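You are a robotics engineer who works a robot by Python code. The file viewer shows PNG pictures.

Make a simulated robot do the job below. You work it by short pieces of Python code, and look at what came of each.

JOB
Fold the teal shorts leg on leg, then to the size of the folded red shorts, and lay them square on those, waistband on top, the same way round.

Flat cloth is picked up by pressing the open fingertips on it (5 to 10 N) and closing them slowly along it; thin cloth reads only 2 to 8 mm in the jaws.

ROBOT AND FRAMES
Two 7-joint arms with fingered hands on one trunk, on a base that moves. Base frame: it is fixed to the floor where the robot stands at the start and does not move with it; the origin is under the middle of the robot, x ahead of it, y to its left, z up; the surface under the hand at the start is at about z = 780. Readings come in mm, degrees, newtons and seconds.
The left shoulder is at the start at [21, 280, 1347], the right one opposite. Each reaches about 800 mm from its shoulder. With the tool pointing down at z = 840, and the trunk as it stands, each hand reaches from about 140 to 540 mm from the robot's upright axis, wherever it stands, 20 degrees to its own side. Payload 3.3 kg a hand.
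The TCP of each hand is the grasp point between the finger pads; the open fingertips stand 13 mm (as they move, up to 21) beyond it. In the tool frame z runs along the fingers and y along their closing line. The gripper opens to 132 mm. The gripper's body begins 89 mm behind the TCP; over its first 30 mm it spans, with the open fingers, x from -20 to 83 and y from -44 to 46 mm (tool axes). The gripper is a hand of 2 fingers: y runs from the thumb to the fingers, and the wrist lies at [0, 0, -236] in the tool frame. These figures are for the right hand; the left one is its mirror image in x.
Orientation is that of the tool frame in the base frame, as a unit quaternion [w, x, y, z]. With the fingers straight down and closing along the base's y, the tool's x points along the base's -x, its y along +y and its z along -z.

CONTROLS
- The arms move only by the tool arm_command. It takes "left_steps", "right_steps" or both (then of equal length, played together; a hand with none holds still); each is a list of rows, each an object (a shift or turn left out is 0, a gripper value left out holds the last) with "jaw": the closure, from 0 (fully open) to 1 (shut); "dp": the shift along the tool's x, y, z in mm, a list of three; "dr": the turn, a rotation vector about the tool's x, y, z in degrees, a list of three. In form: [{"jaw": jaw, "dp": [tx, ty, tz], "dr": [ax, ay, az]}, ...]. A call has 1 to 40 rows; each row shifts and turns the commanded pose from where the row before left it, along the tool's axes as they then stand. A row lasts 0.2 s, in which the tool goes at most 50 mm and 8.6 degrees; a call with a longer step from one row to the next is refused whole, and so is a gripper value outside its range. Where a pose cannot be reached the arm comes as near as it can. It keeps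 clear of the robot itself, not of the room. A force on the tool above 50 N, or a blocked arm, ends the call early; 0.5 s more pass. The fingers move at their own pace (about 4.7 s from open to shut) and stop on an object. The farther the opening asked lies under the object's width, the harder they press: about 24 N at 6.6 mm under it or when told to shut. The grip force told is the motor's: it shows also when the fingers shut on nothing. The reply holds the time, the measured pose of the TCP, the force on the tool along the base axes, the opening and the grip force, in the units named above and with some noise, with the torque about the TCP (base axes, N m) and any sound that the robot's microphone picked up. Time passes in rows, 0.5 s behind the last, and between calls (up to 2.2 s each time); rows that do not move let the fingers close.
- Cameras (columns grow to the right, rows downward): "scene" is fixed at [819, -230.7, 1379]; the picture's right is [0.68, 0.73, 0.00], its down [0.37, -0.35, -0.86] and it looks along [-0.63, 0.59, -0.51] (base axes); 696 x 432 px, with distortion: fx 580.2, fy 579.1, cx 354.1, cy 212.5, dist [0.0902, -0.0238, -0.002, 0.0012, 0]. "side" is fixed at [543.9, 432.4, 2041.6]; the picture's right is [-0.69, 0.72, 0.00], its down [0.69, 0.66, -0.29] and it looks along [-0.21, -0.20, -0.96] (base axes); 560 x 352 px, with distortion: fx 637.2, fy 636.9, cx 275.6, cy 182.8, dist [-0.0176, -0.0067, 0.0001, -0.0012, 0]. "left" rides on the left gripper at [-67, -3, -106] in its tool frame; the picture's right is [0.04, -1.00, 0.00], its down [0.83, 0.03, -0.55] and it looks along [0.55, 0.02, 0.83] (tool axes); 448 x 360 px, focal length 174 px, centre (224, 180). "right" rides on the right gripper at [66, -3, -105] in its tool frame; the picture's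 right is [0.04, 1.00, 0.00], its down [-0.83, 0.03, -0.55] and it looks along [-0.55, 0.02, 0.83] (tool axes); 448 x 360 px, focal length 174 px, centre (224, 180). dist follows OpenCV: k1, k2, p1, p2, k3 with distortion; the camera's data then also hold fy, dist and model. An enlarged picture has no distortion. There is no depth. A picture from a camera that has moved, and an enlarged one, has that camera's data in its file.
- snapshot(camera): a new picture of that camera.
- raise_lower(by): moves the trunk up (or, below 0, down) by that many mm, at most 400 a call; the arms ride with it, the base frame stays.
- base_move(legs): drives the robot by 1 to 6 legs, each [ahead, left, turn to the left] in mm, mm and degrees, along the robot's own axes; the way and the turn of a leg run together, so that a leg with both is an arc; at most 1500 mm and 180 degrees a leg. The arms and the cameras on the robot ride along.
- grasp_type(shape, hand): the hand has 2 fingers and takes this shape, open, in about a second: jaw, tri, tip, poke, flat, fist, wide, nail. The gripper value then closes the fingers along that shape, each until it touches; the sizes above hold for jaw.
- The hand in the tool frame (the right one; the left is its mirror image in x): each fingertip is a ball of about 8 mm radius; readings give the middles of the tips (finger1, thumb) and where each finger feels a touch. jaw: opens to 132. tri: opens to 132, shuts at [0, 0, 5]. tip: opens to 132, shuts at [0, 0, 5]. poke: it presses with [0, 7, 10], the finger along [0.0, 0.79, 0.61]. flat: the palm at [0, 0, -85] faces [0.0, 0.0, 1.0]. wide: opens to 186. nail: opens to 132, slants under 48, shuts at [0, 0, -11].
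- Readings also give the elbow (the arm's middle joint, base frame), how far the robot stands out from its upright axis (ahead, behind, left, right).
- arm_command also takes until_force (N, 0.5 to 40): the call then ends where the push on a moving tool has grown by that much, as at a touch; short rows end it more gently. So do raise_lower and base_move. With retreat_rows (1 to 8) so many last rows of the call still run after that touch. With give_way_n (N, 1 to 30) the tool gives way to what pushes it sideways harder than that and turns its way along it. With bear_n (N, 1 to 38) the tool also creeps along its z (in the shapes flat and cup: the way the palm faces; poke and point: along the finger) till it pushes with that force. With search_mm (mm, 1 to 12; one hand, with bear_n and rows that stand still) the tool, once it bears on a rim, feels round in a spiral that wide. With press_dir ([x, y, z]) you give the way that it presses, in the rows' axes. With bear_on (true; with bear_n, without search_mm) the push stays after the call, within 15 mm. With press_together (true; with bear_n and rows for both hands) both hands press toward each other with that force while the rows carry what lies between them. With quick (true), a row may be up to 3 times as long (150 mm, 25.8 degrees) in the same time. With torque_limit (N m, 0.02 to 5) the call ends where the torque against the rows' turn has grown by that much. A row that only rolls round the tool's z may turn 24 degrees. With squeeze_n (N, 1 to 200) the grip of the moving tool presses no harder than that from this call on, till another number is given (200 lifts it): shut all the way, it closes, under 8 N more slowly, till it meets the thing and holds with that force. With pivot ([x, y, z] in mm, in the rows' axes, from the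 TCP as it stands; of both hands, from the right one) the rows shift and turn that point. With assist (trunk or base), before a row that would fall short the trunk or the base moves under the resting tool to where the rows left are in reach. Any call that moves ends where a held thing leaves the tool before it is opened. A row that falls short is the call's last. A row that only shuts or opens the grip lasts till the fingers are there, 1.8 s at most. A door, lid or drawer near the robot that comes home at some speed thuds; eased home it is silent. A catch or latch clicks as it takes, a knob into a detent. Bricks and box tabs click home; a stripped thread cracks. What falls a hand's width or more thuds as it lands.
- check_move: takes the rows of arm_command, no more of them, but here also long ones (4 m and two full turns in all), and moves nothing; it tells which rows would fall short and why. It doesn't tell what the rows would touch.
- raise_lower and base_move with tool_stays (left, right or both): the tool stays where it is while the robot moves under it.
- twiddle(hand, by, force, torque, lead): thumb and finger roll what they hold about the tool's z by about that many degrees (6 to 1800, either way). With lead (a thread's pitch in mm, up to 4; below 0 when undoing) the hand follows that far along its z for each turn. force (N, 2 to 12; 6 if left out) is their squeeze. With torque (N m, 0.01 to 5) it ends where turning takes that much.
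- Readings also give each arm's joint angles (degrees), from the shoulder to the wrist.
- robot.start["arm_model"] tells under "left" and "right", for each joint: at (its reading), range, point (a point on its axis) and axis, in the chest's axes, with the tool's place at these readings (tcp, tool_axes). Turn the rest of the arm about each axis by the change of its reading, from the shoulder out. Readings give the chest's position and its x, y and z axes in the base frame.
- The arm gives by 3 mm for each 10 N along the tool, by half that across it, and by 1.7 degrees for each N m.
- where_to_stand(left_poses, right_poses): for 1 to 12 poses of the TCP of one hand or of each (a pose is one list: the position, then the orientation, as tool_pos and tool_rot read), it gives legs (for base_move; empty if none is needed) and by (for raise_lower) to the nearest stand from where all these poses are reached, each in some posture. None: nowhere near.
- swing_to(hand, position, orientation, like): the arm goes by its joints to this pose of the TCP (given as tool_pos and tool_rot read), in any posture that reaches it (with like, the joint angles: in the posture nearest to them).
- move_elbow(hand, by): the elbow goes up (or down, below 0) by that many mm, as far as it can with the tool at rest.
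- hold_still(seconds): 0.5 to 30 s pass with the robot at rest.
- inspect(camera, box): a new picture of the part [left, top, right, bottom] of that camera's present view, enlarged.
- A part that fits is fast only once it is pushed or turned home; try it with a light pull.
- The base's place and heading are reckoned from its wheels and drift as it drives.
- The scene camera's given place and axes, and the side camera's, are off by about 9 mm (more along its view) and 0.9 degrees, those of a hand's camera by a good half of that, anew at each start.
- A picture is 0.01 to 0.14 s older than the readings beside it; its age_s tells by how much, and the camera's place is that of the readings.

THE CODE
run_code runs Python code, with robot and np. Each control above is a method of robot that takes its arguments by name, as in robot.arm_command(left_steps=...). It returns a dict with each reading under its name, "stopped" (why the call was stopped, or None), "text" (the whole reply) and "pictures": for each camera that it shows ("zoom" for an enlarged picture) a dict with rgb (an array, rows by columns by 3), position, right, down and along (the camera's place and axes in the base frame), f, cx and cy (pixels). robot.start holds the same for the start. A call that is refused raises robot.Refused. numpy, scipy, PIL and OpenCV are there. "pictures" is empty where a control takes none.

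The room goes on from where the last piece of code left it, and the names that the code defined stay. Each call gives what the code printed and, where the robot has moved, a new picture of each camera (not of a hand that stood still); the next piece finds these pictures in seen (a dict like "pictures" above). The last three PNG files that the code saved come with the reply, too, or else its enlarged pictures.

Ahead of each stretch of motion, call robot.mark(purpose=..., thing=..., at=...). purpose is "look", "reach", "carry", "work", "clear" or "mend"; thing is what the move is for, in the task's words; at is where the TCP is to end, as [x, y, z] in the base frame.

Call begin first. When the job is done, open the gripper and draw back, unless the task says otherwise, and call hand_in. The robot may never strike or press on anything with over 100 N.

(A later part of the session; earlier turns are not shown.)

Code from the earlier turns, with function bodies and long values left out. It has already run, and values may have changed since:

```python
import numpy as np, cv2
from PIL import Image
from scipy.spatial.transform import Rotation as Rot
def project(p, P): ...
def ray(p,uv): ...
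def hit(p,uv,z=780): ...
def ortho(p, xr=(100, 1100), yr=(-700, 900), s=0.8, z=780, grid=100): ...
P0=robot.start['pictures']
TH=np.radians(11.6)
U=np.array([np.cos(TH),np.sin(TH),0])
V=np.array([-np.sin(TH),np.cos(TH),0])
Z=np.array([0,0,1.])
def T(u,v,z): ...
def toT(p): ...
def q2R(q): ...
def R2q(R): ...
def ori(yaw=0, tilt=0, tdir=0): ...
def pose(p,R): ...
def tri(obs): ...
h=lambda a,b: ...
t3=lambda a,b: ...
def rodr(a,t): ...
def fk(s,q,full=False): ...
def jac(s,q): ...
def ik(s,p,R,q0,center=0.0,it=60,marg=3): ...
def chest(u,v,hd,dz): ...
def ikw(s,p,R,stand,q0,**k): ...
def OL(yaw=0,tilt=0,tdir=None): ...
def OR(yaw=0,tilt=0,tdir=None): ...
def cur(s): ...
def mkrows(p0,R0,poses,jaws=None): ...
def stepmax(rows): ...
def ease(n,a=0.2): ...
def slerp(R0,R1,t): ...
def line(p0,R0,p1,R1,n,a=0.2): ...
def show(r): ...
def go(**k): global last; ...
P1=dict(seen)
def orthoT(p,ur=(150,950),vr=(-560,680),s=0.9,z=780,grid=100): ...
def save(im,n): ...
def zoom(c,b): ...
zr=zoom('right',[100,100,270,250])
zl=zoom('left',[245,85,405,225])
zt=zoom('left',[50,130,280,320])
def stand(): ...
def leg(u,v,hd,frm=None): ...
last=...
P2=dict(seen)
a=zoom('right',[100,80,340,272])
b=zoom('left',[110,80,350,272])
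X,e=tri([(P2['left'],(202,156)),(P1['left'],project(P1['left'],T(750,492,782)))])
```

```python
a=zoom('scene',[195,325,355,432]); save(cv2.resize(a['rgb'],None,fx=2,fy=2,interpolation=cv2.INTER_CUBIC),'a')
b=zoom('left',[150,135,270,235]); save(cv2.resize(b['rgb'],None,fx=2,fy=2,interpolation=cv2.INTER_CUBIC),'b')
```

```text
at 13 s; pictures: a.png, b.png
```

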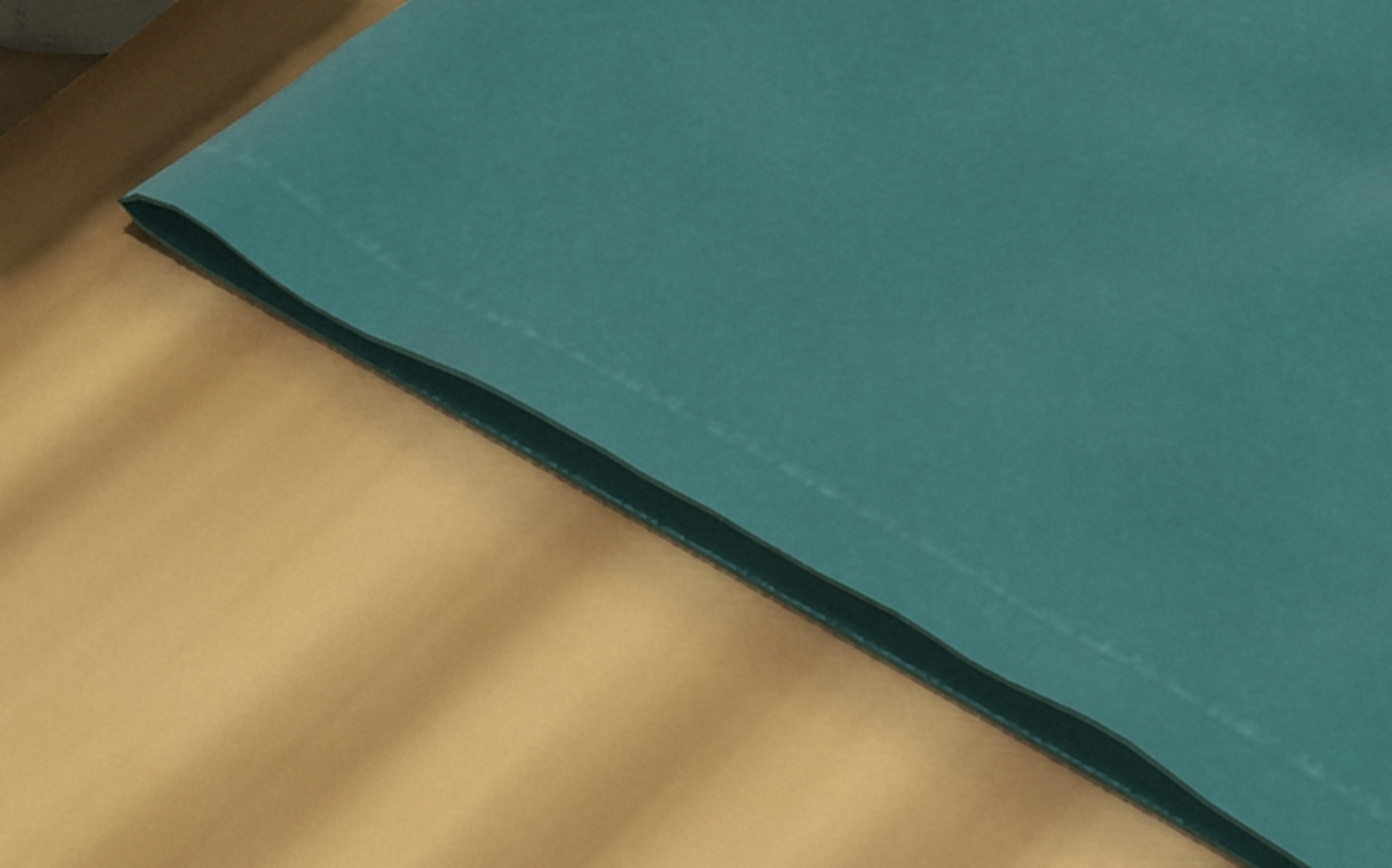

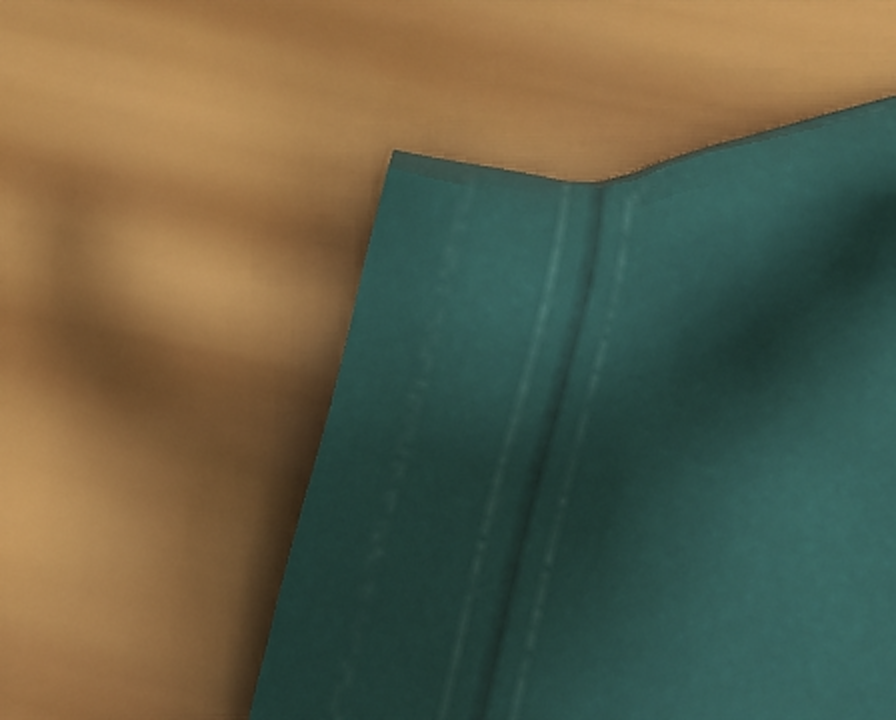

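```python
RL=OL(15,45);RR=OR(5,48)
def tcp_for(tipT,R,tz=12): return T(*tipT)-R[:,2]*tz
gL=tcp_for((743,421,780+8+22),RL); gR=tcp_for((862,43,780+8+22),RR)
n=13
jw=[0.55*min(1,(i+1)/(n-1)) for i in range(n)]
rl=mkrows(*cur('left'),line(*cur('left'),gL,RL,n),jw); rr=mkrows(*cur('right'),line(*cur('right'),gR,RR,n),jw)
chk=robot.check_move(left_steps=rl,right_steps=rr)['text'];print(chk)
if 'short' not in chk:
    robot.mark(purpose='reach',thing='far leg of the teal shorts',at=[float(a) for a in gR])
    r=go(left_steps=rl,right_steps=rr)
    print(r['left_fingertips'],r['right_fingertips'],r['chest position'])
def tips(s):
    p,R=cur(s); return np.array([toT(p+R@np.array(t)) for t in last[s+'_fingertips']]).round(1)
print(tips('left'),tips('right'))
```

```text
every row is in reach
left fingertips at the last pose, as now bent (base frame): [[606.0, 626.0, 815.0], [673.0, 493.0, 815.0]]
right fingertips at the last pose, as now bent (base frame): [[852.0, 143.0, 815.0], [810.0, 285.0, 815.0]]
stopped None t 16.7
left T [734.8 418.8 818.6] F [0.5, 0.2, -0.1] gap 59.7 gf 0.0 q [102.9, 4.8, -117.4, 57.0, -45.8, -16.1, -124.9] elbowT [ 352.  458. 1096.]
right T [853.2  41.7 817.9] F [-0.4, 0.0, 0.1] gap 58.8 gf 0.1 q [101.6, 13.8, -117.8, 57.0, -43.8, -20.0, -125.7] elbowT [ 501. -129. 1089.]
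stand [101.5 104.9] 14.8 chest z 1066.6 out [730.0, 300.0, 360.0, 400.0]
[[0.2, 38.1, 4.7], [0.2, -37.8, 5.3]] [[-0.4, 36.9, 4.3], [0.9, -37.9, 4.9]] [102.2, 133.6, 1066.6]
[[728.2 456.4 815.1]
 [747.9 383.2 814.7]] [[859.3   5.2 814.7]
 [854.2  79.8 815.3]]
at 17 s; pictures: scene, right, left, side
```

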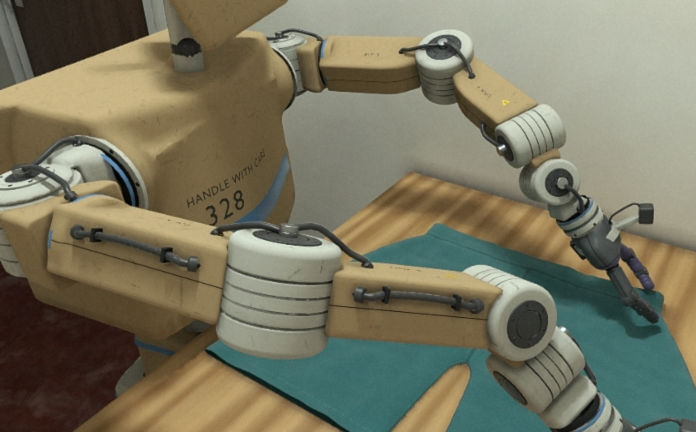

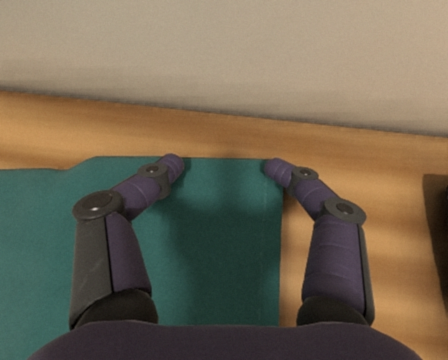

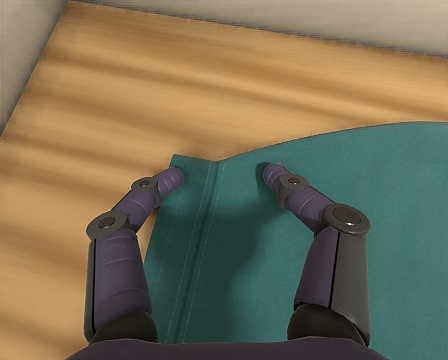

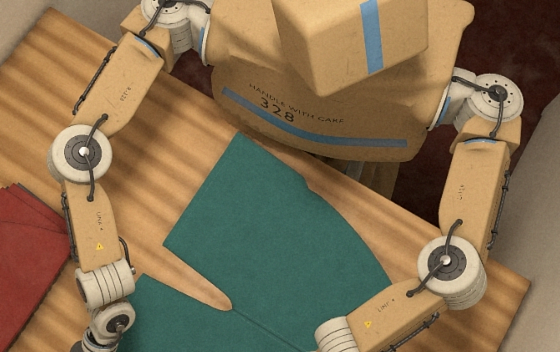

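```python
P3=dict(seen)
print('corners',toT(hit(P3['left'],(174,153),786)).round(1),toT(hit(P3['left'],(220,160.5),786)).round(1),toT(hit(P3['right'],(220,157.5),786)).round(1),toT(hit(P3['right'],(281,230),788)).round(1))
X,e=tri([(P2['left'],(202,156)),(P3['left'],(174,153))]);print(toT(X),e)
def shift_rows(s,d,n,jaws=None,R1=None,a=None):
    p,R=cur(s); R1=R if R1 is None else R1
    ps=line(p,R,p+d,R1,n,a) if a else [(p+d*(i+1)/n,slerp(R,R1,(i+1)/n)) for i in range(n)]
    return mkrows(p,R,ps,jaws)
def path_rows(s,ds,jaws=None):
    p,R=cur(s); return mkrows(p,R,[(p+T(*d),R) for d in ds],jaws)
dl=[(3,0,-5),(5,0,-10),(6,0,-15)]+[(6,0,-15-2*i) for i in range(1,10)]
dr=[(2,1,-5),(4,2,-10),(6,2,-15)]+[(6,2,-15-2*i) for i in range(1,10)]
r=go(left_steps=path_rows('left',dl),right_steps=path_rows('right',dr),until_force=4)
print(tips('left'),tips('right'));print(r['text'])
```

```text
corners [752.8 471.8 786. ] [755.1 427.7 786. ] [879.4  47.9 786. ] [820.8 -10.6 788. ]
[751.43710257 470.41060881 789.2       ] [0.4 0.4]
stopped stopped in row 10 (left hand): the force on the tool changed by as much as was asked; the commanded pose now lies on the row's line, as far along as the tool got t 19.4
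left T [741.3 419.1 795.1] F [0.8, 0.1, 2.4] gap 59.4 gf 0.1 q [99.4, 2.7, -118.9, 51.7, -42.7, -15.4, -126.7] elbowT [ 356.  448. 1078.]
right T [859.7  44.3 793.3] F [-0.2, -0.4, 0.9] gap 59.1 gf 0.1 q [97.9, 11.4, -119.0, 51.2, -40.3, -18.9, -127.5] elbowT [ 501. -117. 1070.]
stand [101.5 104.9] 14.8 chest z 1066.6 out [740.0, 300.0, 340.0, 390.0]
[[736.3 457.2 790.8]
 [754.4 383.5 791.1]] [[866.6   6.9 789.8]
 [860.7  82.5 790.7]]
time_s: 19.4
left_tool_pos: [641.9, 559.6, 795.1]
left_tool_rot: [0.373, -0.21, 0.9, 0.088]
left_contact_force: [0.8, 0.1, 2.4]
left_ft_torque: [0.1, 0.04, -0.02]
left_finger_gap: 59.4
left_grasp_force: 0.1
left_shape: jaw
left_fingertips: [[-0.3, 38.1, 6.5], [0.2, -37.8, 5.3]]
left_joint angles: [99.4, 2.7, -118.9, 51.7, -42.7, -15.4, -126.7]
left_elbow: [259.0, 510.0, 1078.0]
right_tool_pos: [833.2, 216.3, 793.3]
right_tool_rot: [-0.059, 0.905, 0.131, 0.402]
right_contact_force: [-0.2, -0.4, 0.9]
right_ft_torque: [0.0, -0.06, 0.0]
right_finger_gap: 59.1
right_grasp_force: 0.1
right_shape: jaw
right_fingertips: [[-0.1, 37.9, 5.1], [0.9, -37.9, 4.9]]
right_joint angles: [97.9, 11.4, -119.0, 51.2, -40.3, -18.9, -127.5]
right_elbow: [514.0, -14.0, 1070.0]
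left joints allow a turn about the tool's z of: [60.0, -360.0]
right joints allow a turn about the tool's z of: [360.0, -60.0]
trunk travel left (down, up): [-349.0, 412.0]
robot x, y, heading: [78.3, 123.2, 26.4]
stands out: [740.0, 300.0, 340.0, 390.0]
chest position: [101.9, 133.2, 1066.6]
chest axes: [[0.895, 0.4385, -0.0823], [-0.44, 0.898, 0.0005], [0.0741, 0.0358, 0.9966]]
stopped in row 10 (left hand): the force on the tool changed by as much as was asked; the commanded pose now lies on the row's line, as far along as the tool got
at 19 s; pictures: scene, right, left, side
```

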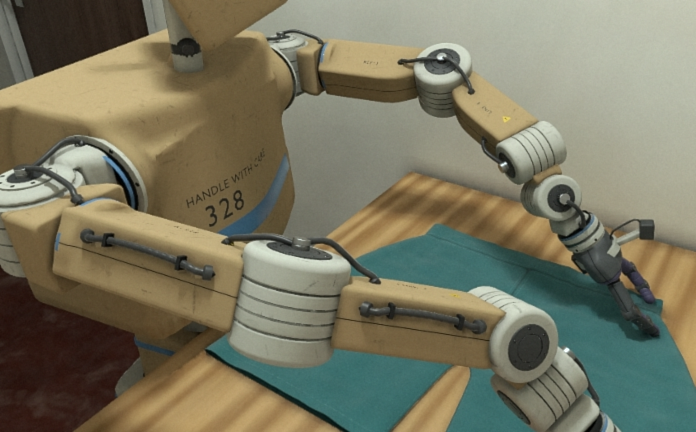

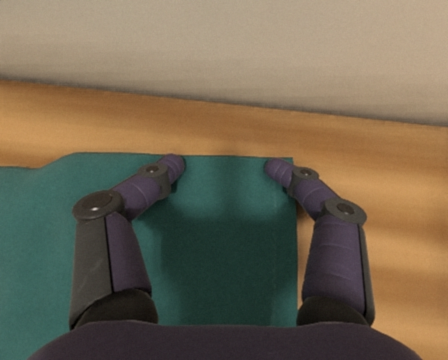

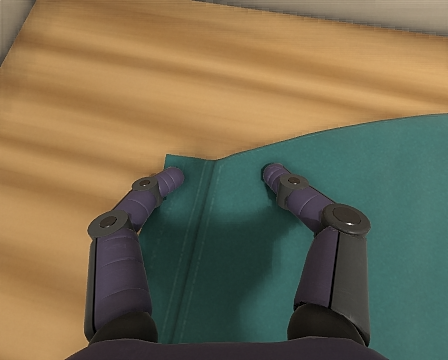

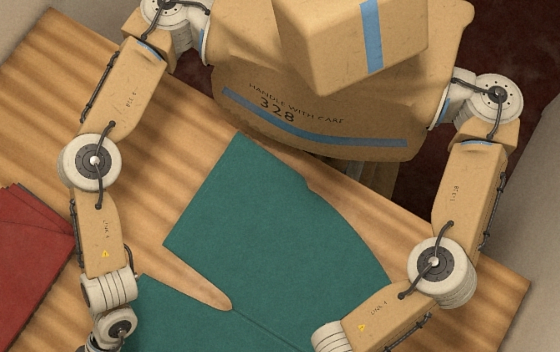

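```python
def pinch_rows(s,sign,g0=59,pre=6,step=4.5,post=5,frac=0.5):
    # sign: +1 shift along tool y, keeps the fingertip on that side still
    rows=[{'dp':[0,0,0]} for _ in range(pre)]
    g=g0
    while g-step>12:
        g-=step; rows.append({'dp':[0,sign*step*frac,0],'jaw':1-g/132})
    rows.append({'dp':[0,sign*4*frac,0],'jaw':1.0}); rows.append({'dp':[0,sign*4*frac,0]})
    rows+=[{'dp':[0,0,0]} for _ in range(post)]
    return rows
for s in ('left','right'): print(s,toT(cur(s)[1][:,1]).round(2))
robot.mark(purpose='work',thing='far leg of the teal shorts (pinch)',at=[float(a) for a in T(858,70,792)])
r=go(left_steps=pinch_rows('left',-1),right_steps=pinch_rows('right',-1),bear_n=5.5)
print(tips('left'),tips('right'));print(r['text'][-600:])
```

```text
left [-0.25  0.97  0.  ]
right [ 0.09 -1.   -0.  ]
stopped None t 24.1
left T [752.3 396.5 792.5] F [-1.6, 1.3, 6.2] gap 17.1 gf 24.3 q [97.0, -4.2, -119.2, 41.3, -43.4, -12.6, -127.7] elbowT [ 361.  413. 1065.]
right T [863.3  70.3 791.3] F [-0.8, -2.4, 6.2] gap 13.2 gf 24.2 q [95.4, 4.7, -119.0, 40.7, -40.3, -15.6, -128.9] elbowT [ 493.  -83. 1057.]
stand [101.5 104.9] 14.8 chest z 1066.7 out [740.0, 300.0, 340.0, 360.0]
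[[751.  403.6 792. ]
 [756.8 386.1 790.2]] [[864.8  64.9 790.4]
 [864.8  80.6 789.3]]
4.2
right_shape: jaw
right_fingertips: [[0.1, 5.5, 1.4], [0.1, -10.2, 3.1]]
right_touch: [-, [-4.9, -11.3, 11.7]]
right_joint angles: [95.4, 4.7, -119.0, 40.7, -40.3, -15.6, -128.9]
right_elbow: [500.0, 18.0, 1057.0]
left joints allow a turn about the tool's z of: [60.0, -330.0]
right joints allow a turn about the tool's z of: [360.0, -60.0]
trunk travel left (down, up): [-349.0, 412.0]
robot x, y, heading: [78.3, 123.2, 26.4]
stands out: [740.0, 300.0, 340.0, 360.0]
chest position: [100.5, 132.8, 1066.7]
chest axes: [[0.8951, 0.4386, -0.0809], [-0.44, 0.898, 0.0002], [0.0727, 0.0354, 0.9967]]
at 24 s; pictures: scene, right, left, side
```

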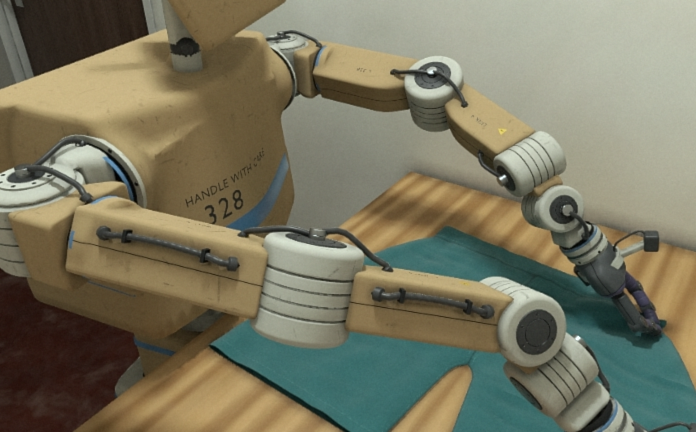

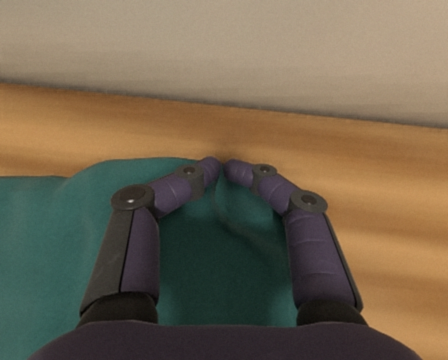

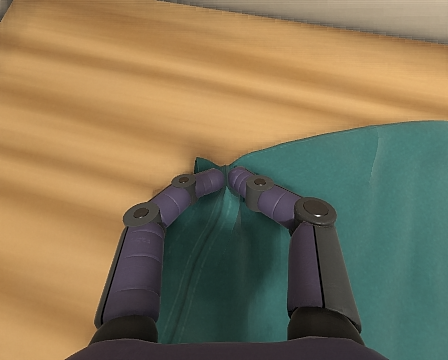

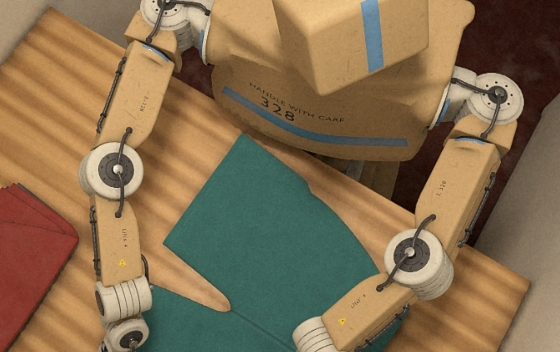

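```python
P4=dict(seen)
a=zoom('right',[160,125,300,237]); b=zoom('left',[160,125,300,237]); c=zoom('scene',[560,260,696,370])
save(cv2.resize(np.hstack([b['rgb'],a['rgb']]),None,fx=1.6,fy=1.6,interpolation=cv2.INTER_CUBIC),'a')
save(c['rgb'],'b')
save(np.hstack([orthoT(P4['left'],(550,950),(150,600),1.5,786,50),orthoT(P4['right'],(550,950),(-150,300),1.5,786,50)]),'c')
print(r['text'][:900])
```

```text
time_s: 24.1
left_tool_pos: [657.2, 539.7, 792.5]
left_tool_rot: [0.373, -0.215, 0.898, 0.091]
left_contact_force: [-1.6, 1.3, 6.2]
left_mean force: [-1.47, 1.38, 5.95]
left_ft_torque: [0.0, 0.05, 0.01]
left_finger_gap: 17.1
left_grasp_force: 24.3
left_shape: jaw
left_fingertips: [[-0.1, 7.2, 0.8], [0.5, -11.3, 2.7]]
left_joint angles: [97.0, -4.2, -119.2, 41.3, -43.4, -12.6, -127.7]
left_elbow: [271.0, 477.0, 1065.0]
right_tool_pos: [831.5, 242.4, 791.3]
right_tool_rot: [-0.06, 0.904, 0.13, 0.403]
right_contact_force: [-0.8, -2.4, 6.2]
right_mean force: [-0.54, -2.28, 6.18]
right_ft_torque: [0.06, -0.04, 0.02]
right_finger_gap: 13.2
right_grasp_force: 24.2
right_shape: jaw
right_fingertips: [[0.1, 5.5, 1.4], [0.1, -10.2, 3.1]]
right_touch: [-, [-4.9, -11.3, 11.7]]
right_joint angles: [95.4, 4.7, -119.0, 40.7, -40.3, -15.6, -128.9]
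right_elbow: [500.0, 18.0, 1057.0]
left joints allow a t
at 24 s; pictures: a.png, b.png, c.png
```

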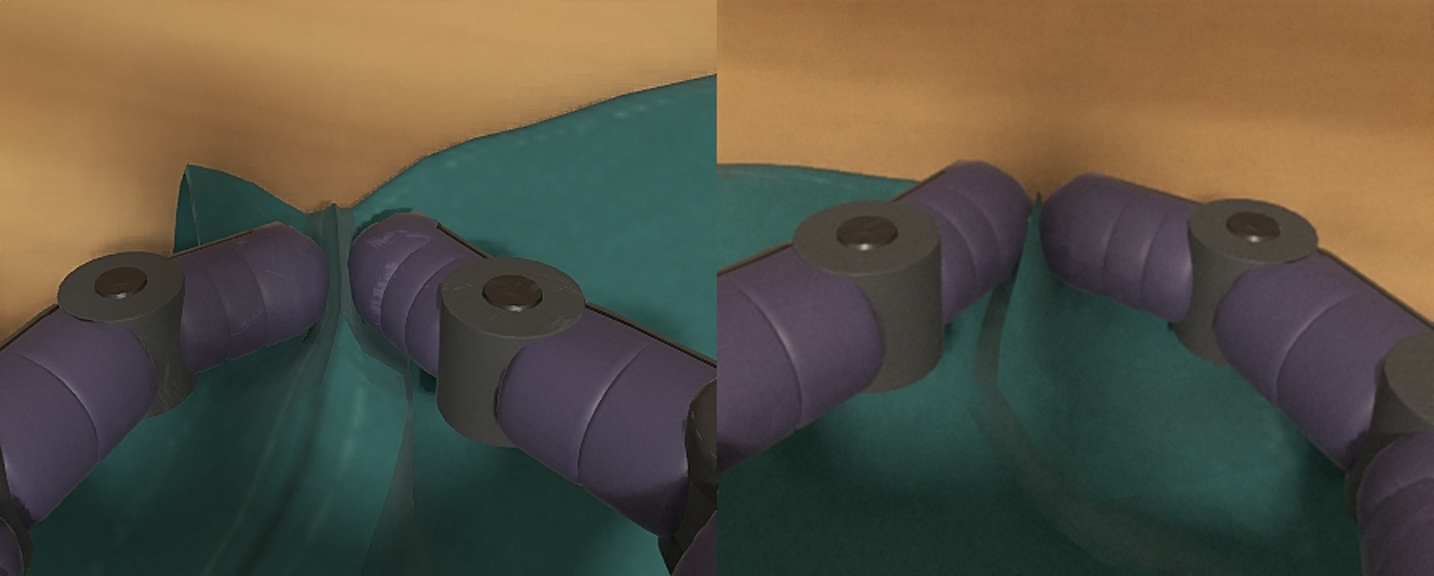

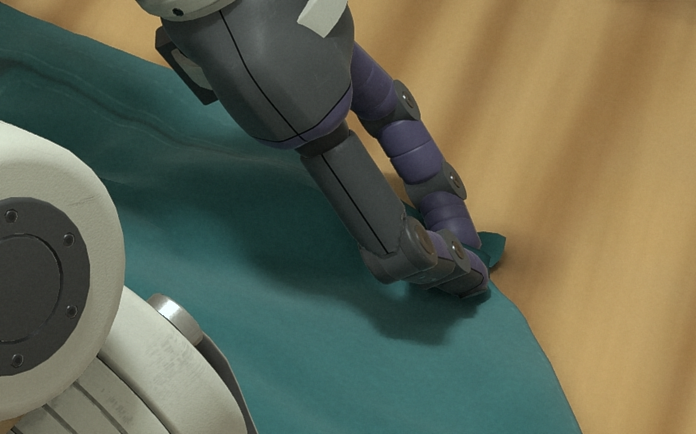

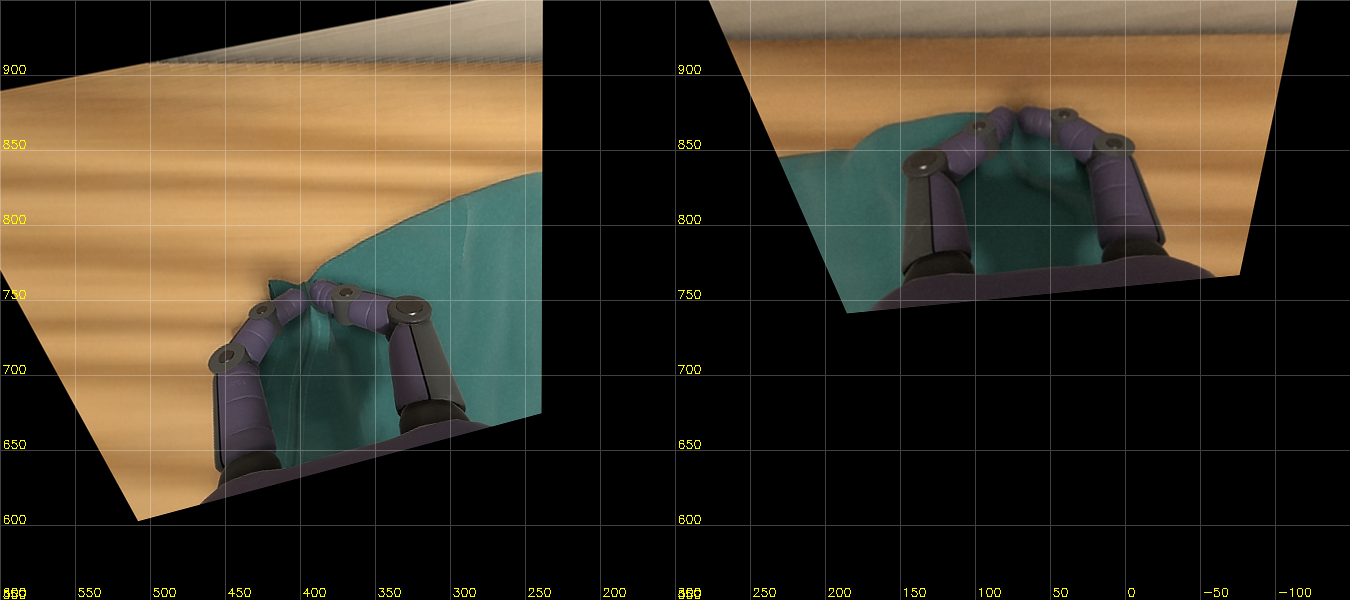

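```python
robot.mark(purpose='work',thing='far leg of the teal shorts (fold leg on leg)',at=[float(a) for a in T(265,70,805)])
dl=[(-1,0,5),(-3,0,13),(-6,0,23),(-10,0,33),(-14,0,41),(-17,0,46)]
dr=[(-1,0,6),(-4,0,16),(-9,0,29),(-15,0,43),(-21,0,54),(-25,0,60)]
r=go(left_steps=path_rows('left',dl),right_steps=path_rows('right',dr))
print(r['left_fingertips'],r['right_fingertips'])
a=zoom('right',[130,110,330,270]); b=zoom('left',[130,110,330,270])
save(cv2.resize(np.hstack([b['rgb'],a['rgb']]),None,fx=1.6,fy=1.6,interpolation=cv2.INTER_CUBIC),'a')
```

```text
stopped None t 26.5
left T [735.6 394.7 835.4] F [0.5, 0.0, 0.0] gap 12.9 gf 24.1 q [104.4, 1.1, -115.7, 55.4, -49.8, -15.9, -122.7] elbowT [ 355.  438. 1104.]
right T [837.   70.3 847.8] F [-0.2, 0.0, 0.1] gap 8.1 gf 10.6 q [104.9, 10.8, -115.0, 58.9, -50.3, -20.9, -121.9] elbowT [ 497. -113. 1107.]
stand [101.5 104.9] 14.8 chest z 1066.6 out [720.0, 300.0, 340.0, 380.0]
[[-0.1, 5.9, 2.1], [0.7, -11.5, 2.4]] [[-0.9, 3.7, 1.7], [-0.1, -11.5, 4.2]]
at 27 s; pictures: scene, right, left, side, a.png
```

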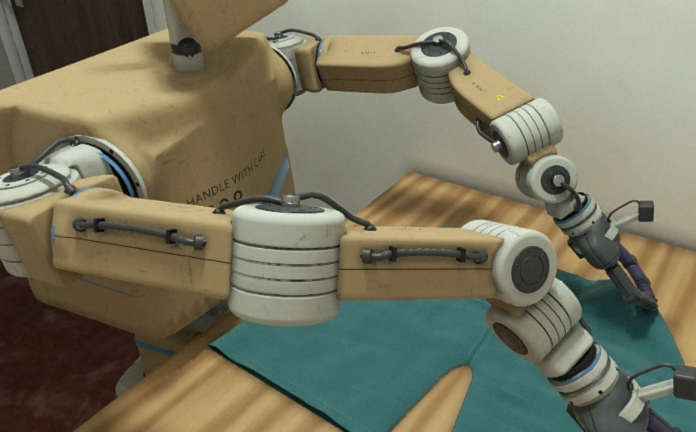

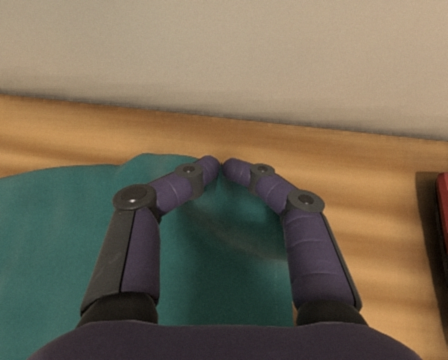

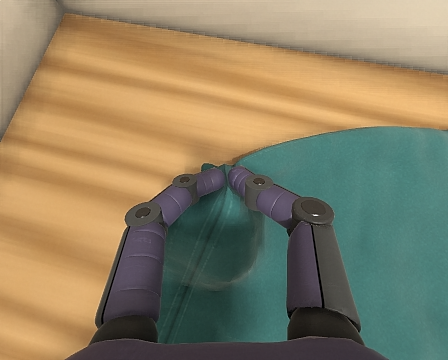

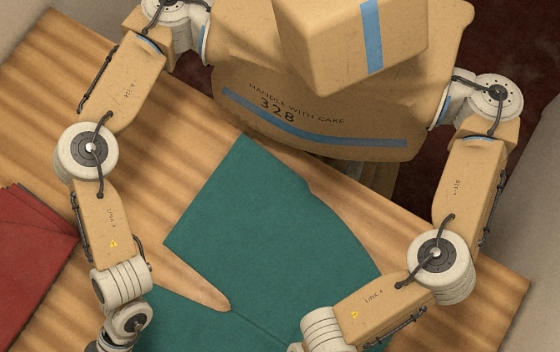

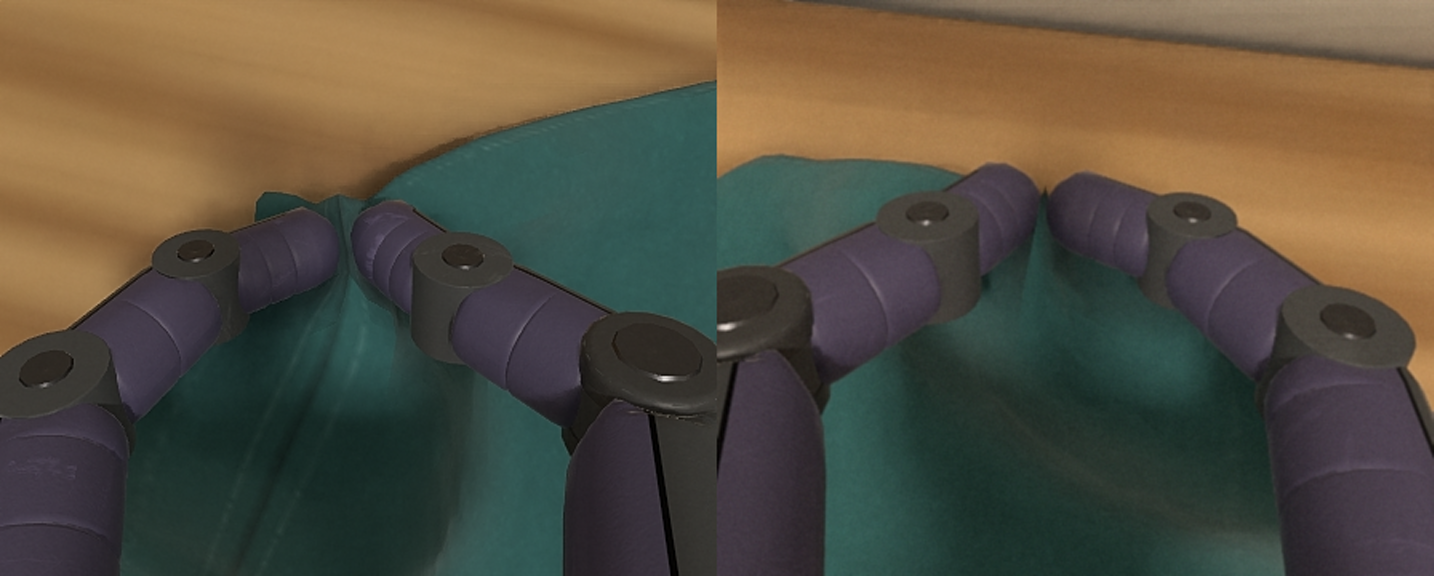

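```python
P5=dict(seen)
a=orthoT(P2['side'],(180,700),(-100,560),1.05,786,50); b=orthoT(P5['side'],(180,700),(-100,560),1.05,786,50)
save(np.hstack([a,b]),'a')
a=orthoT(P0['scene'],(180,800),(-100,560),1.05,786,50); b=orthoT(P5['scene'],(180,800),(-100,560),1.05,786,50)
save(np.hstack([a,b]),'b')
```

```text
at 27 s; pictures: a.png, b.png
```

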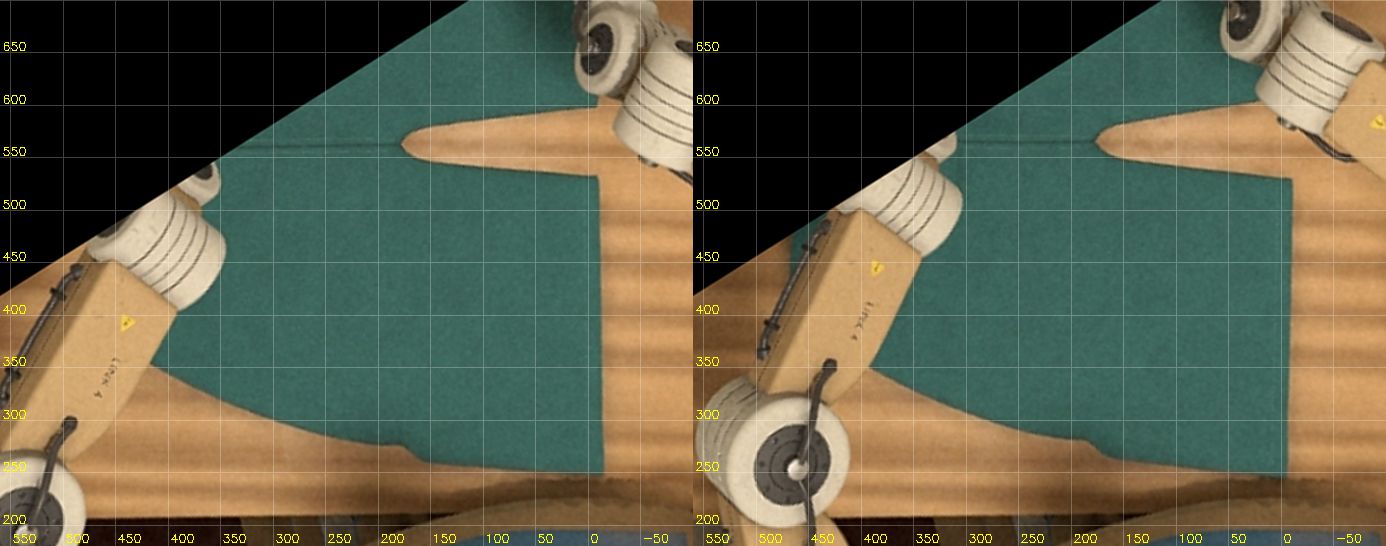

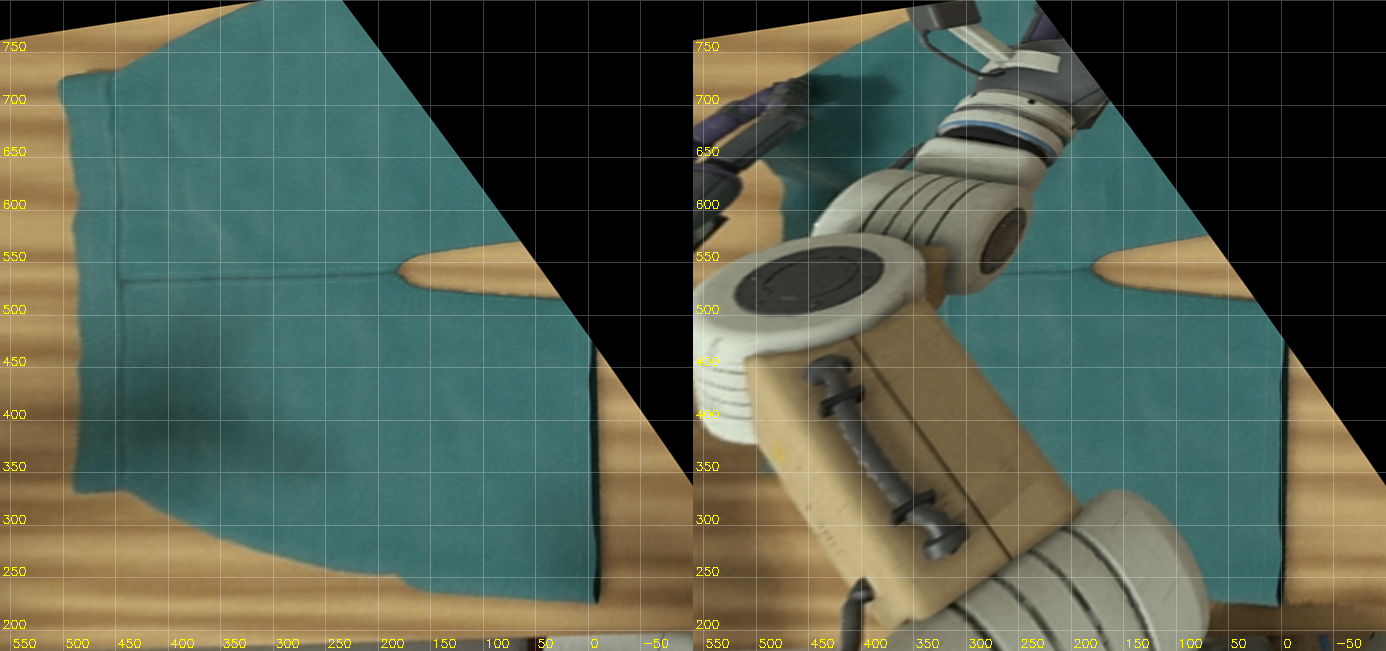

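```python
def chest_now(): return np.array(last['chest position'],float),np.array(last['chest axes'],float).T
def chest_at(u,v,hd):
    c,A=chest_now(); u0,v0,h0=stand(); Rz=Rot.from_euler('z',hd-h0,degrees=True).as_matrix()
    return T(u,v,0)+Rz@(c-T(u0,v0,0)),Rz@A
def sim(s,poses,stnd=None,q=None,center=0.5,every=1,pr=True):
    c,A=chest_now() if stnd is None else chest_at(*stnd)
    q=np.array(last[s+'_joint angles']) if q is None else q
    for i,(p,R) in enumerate(poses):
        q,e,er,pts=ik(s,A.T@(p-c),A.T@R,q,center=center,it=24)
        if pr and (i%every==0 or i==len(poses)-1): print(' ',s,i,toT(p).round(),q.round(),'err',round(e),round(er),'elb',toT(c+A@pts[3]).round(),'wr',toT(c+A@pts[5]).round())
    return q
from scipy.interpolate import CubicSpline,PchipInterpolator
def spline(p0,R0,way,R1,n,a=0.2):
    P=np.array([p0]+[T(*w) for w in way]); d=np.r_[0,np.cumsum(np.linalg.norm(np.diff(P,axis=0),axis=1))]; cs=CubicSpline(d/d[-1],P,bc_type='natural')
    return [(cs(t),slerp(R0,R1,t)) for t in ease(n,a)]
n=9
aL=spline(*cur('left'),[(718,395,872),(695,395,905)],OL(8,45),n)
aR=spline(*cur('right'),[(800,70,925),(745,70,990)],OR(4,48),n)
qL=sim('left',aL,every=4);qR=sim('right',aR,every=4)
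S2=(101.5-260,105,14.8)
bL=spline(aL[-1][0]-260*U,aL[-1][1],[(405,395,865),(388,395,810)],OL(-5,40),14)
bR=spline(aR[-1][0]-260*U,aR[-1][1],[(380,71,950),(300,72,875),(267,72,810)],OR(0,35),14)
sim('left',bL,S2,qL,every=4);sim('right',bR,S2,qR,every=3)
rl=mkrows(*cur('left'),aL);rr=mkrows(*cur('right'),aR)
print(stepmax(rl),stepmax(rr),robot.check_move(left_steps=rl,right_steps=rr)['text'])
```

```text
left 0 [734. 395. 839.] [ 104.    2. -115.   55.  -49.  -16. -124.] err 0 0 elb [ 358.  439. 1104.] wr [ 572.  352. 1007.]
  left 4 [715. 395. 876.] [ 109.    9. -111.   67.  -53.  -17. -125.] err 0 0 elb [ 345.  470. 1130.] wr [ 552.  363. 1043.]
  left 8 [695. 395. 905.] [ 113.   14. -107.   76.  -56.  -17. -125.] err 0 0 elb [ 330.  495. 1149.] wr [ 530.  372. 1072.]
  right 0 [833.  70. 857.] [ 105.   10. -114.   58.  -51.  -21. -122.] err 0 0 elb [ 499. -114. 1108.] wr [ 659.   55. 1015.]
  right 4 [794.  70. 934.] [ 115.   14. -106.   71.  -66.  -22. -114.] err 0 0 elb [ 490. -132. 1157.] wr [ 619.   56. 1092.]
  right 8 [745.  70. 990.] [ 123.   14. -102.   82.  -78.  -19. -104.] err 0 0 elb [ 474. -140. 1197.] wr [ 570.   58. 1148.]
  left 0 [433. 395. 903.] [ 112.   15. -107.   77.  -56.  -17. -125.] err 0 0 elb [  70.  497. 1148.] wr [ 268.  373. 1070.]
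  left 4 [412. 395. 877.] [ 110.   19. -107.   84.  -54.  -19. -128.] err 0 0 elb [  62.  520. 1135.] wr [ 250.  384. 1049.]
  left 8 [397. 395. 845.] [ 107.   23. -107.   88.  -50.  -20. -133.] err 0 0 elb [  56.  538. 1118.] wr [ 240.  396. 1022.]
  left 12 [389. 395. 813.] [ 103.   25. -108.   88.  -46.  -19. -140.] err 0 0 elb [  53.  547. 1098.] wr [237. 407. 994.]
  left 13 [388. 395. 810.] [ 102.   25. -108.   88.  -46.  -19. -140.] err 0 0 elb [  53.  548. 1096.] wr [237. 408. 991.]
  right 0 [477.  70. 988.] [ 123.   14. -102.   84.  -79.  -19. -102.] err 0 0 elb [ 213. -141. 1199.] wr [ 303.   58. 1147.]
  right 3 [415.  71. 967.] [ 130.   13. -108.  101.  -80.  -13.  -83.] err 0 0 elb [ 197. -136. 1225.] wr [ 248.   62. 1135.]
  right 6 [351.  71. 930.] [ 133.    8. -111.  115.  -80.   -9.  -64.] err 0 0 elb [ 185. -115. 1238.] wr [ 194.   65. 1107.]
  right 9 [301.  72. 876.] [ 130.    2. -113.  123.  -79.  -10.  -48.] err 0 0 elb [ 186.  -81. 1225.] wr [ 154.   69. 1061.]
  right 12 [270.  72. 817.] [ 124.   -5. -117.  125.  -77.  -14.  -38.] err 0 0 elb [ 190.  -47. 1194.] wr [ 134.   72. 1010.]
  right 13 [267.  72. 810.] [ 123.   -6. -118.  125.  -77.  -15.  -37.] err 0 0 elb [ 191.  -43. 1190.] wr [ 131.   72. 1004.]
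(np.float64(10.3), np.float64(0.9)) (np.float64(21.9), np.float64(0.1)) every row is in reach
left fingertips at the last pose, as now bent (base frame): [[601.0, 533.0, 904.0], [607.0, 518.0, 903.0]]
right fingertips at the last pose, as now bent (base frame): [[718.0, 215.0, 989.0], [716.0, 230.0, 987.0]]
at 27 s; pictures: scene, side
```

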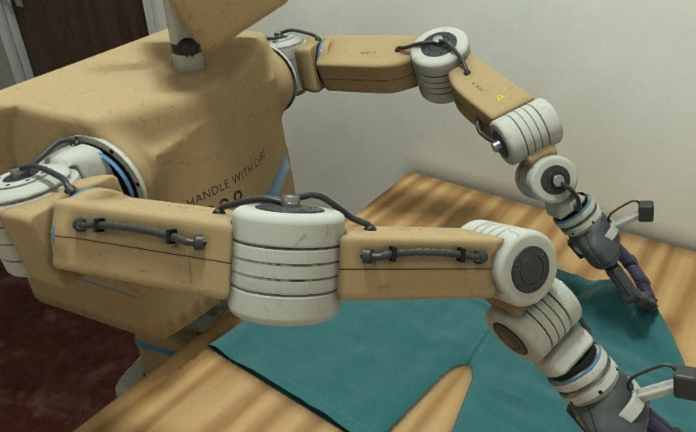

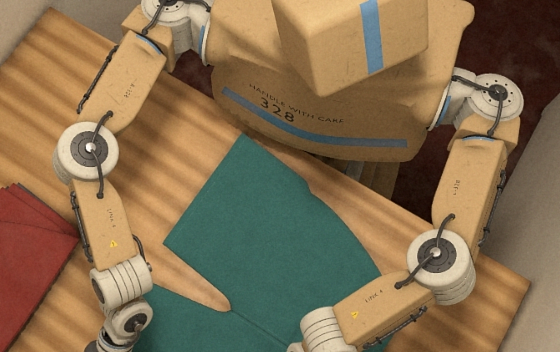

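```python
r=go(left_steps=rl,right_steps=rr)
if r['stopped'] is None:
    u,v,hd=stand()
    last=robot.base_move(legs=[leg(u-260,v,hd)]); show(last)
```

```text
stopped None t 28.7
left T [694.3 395.5 904.5] F [0.5, 0.1, -0.6] gap 12.9 gf 23.5 q [115.3, 13.1, -111.3, 77.5, -54.4, -15.2, -121.8] elbowT [ 326.  494. 1160.]
right T [744.7  70.3 990.3] F [-0.5, 0.1, -0.5] gap 7.8 gf 11.0 q [127.4, 14.0, -109.3, 85.5, -73.7, -15.3, -100.0] elbowT [ 462. -139. 1216.]
stand [101.5 104.9] 14.8 chest z 1066.8 out [660.0, 300.0, 390.0, 390.0]
stopped None t 31.0
left T [435.6 395.3 905.2] F [0.6, -0.2, 0.0] gap 12.6 gf 24.4 q [115.3, 13.2, -111.3, 77.5, -54.5, -15.2, -121.8] elbowT [  68.  494. 1160.]
right T [484.8  70.1 990.4] F [-0.4, 0.1, -0.4] gap 6.9 gf 10.4 q [127.4, 14.0, -109.2, 85.3, -73.8, -15.1, -100.2] elbowT [ 202. -137. 1216.]
stand [-153.6  110.7] 14.3 chest z 1066.8 out [660.0, 290.0, 390.0, 390.0]
at 31 s; pictures: scene, right, left, side
```

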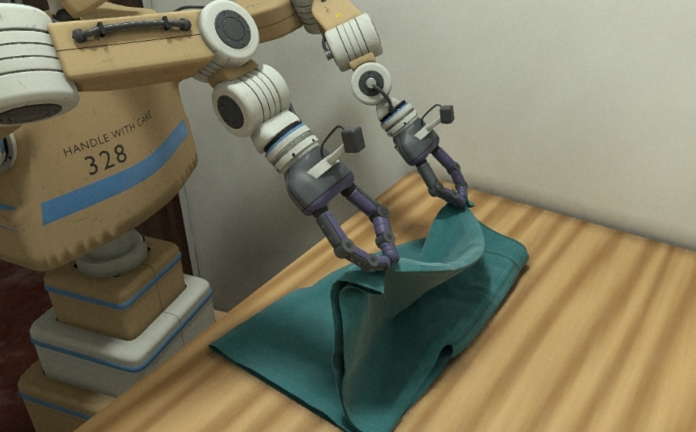

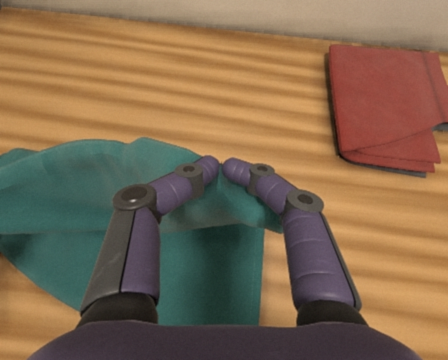

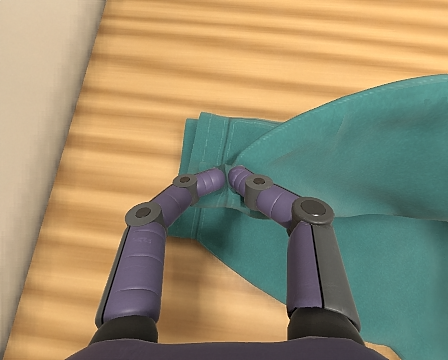

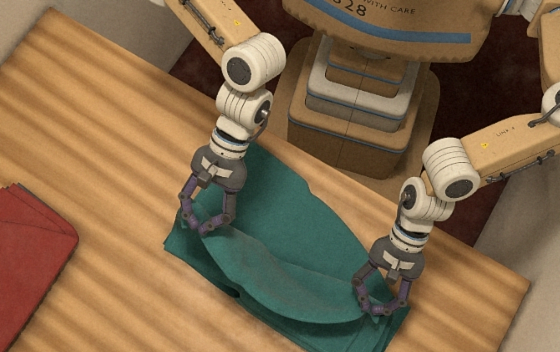

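```python
P6=dict(seen)
a=zoom('scene',[280,150,560,432]); save(cv2.resize(a['rgb'],None,fx=1.8,fy=1.8,interpolation=cv2.INTER_CUBIC),'a')
b=zoom('side',[150,150,430,352]); save(cv2.resize(b['rgb'],None,fx=2,fy=2,interpolation=cv2.INTER_CUBIC),'b')
save(np.hstack([orthoT(P6['left'],(200,700),(100,560),1.5,786,50),orthoT(P6['right'],(200,700),(-200,260),1.5,786,50)]),'c')
```

```text
at 32 s; pictures: a.png, b.png, c.png
```

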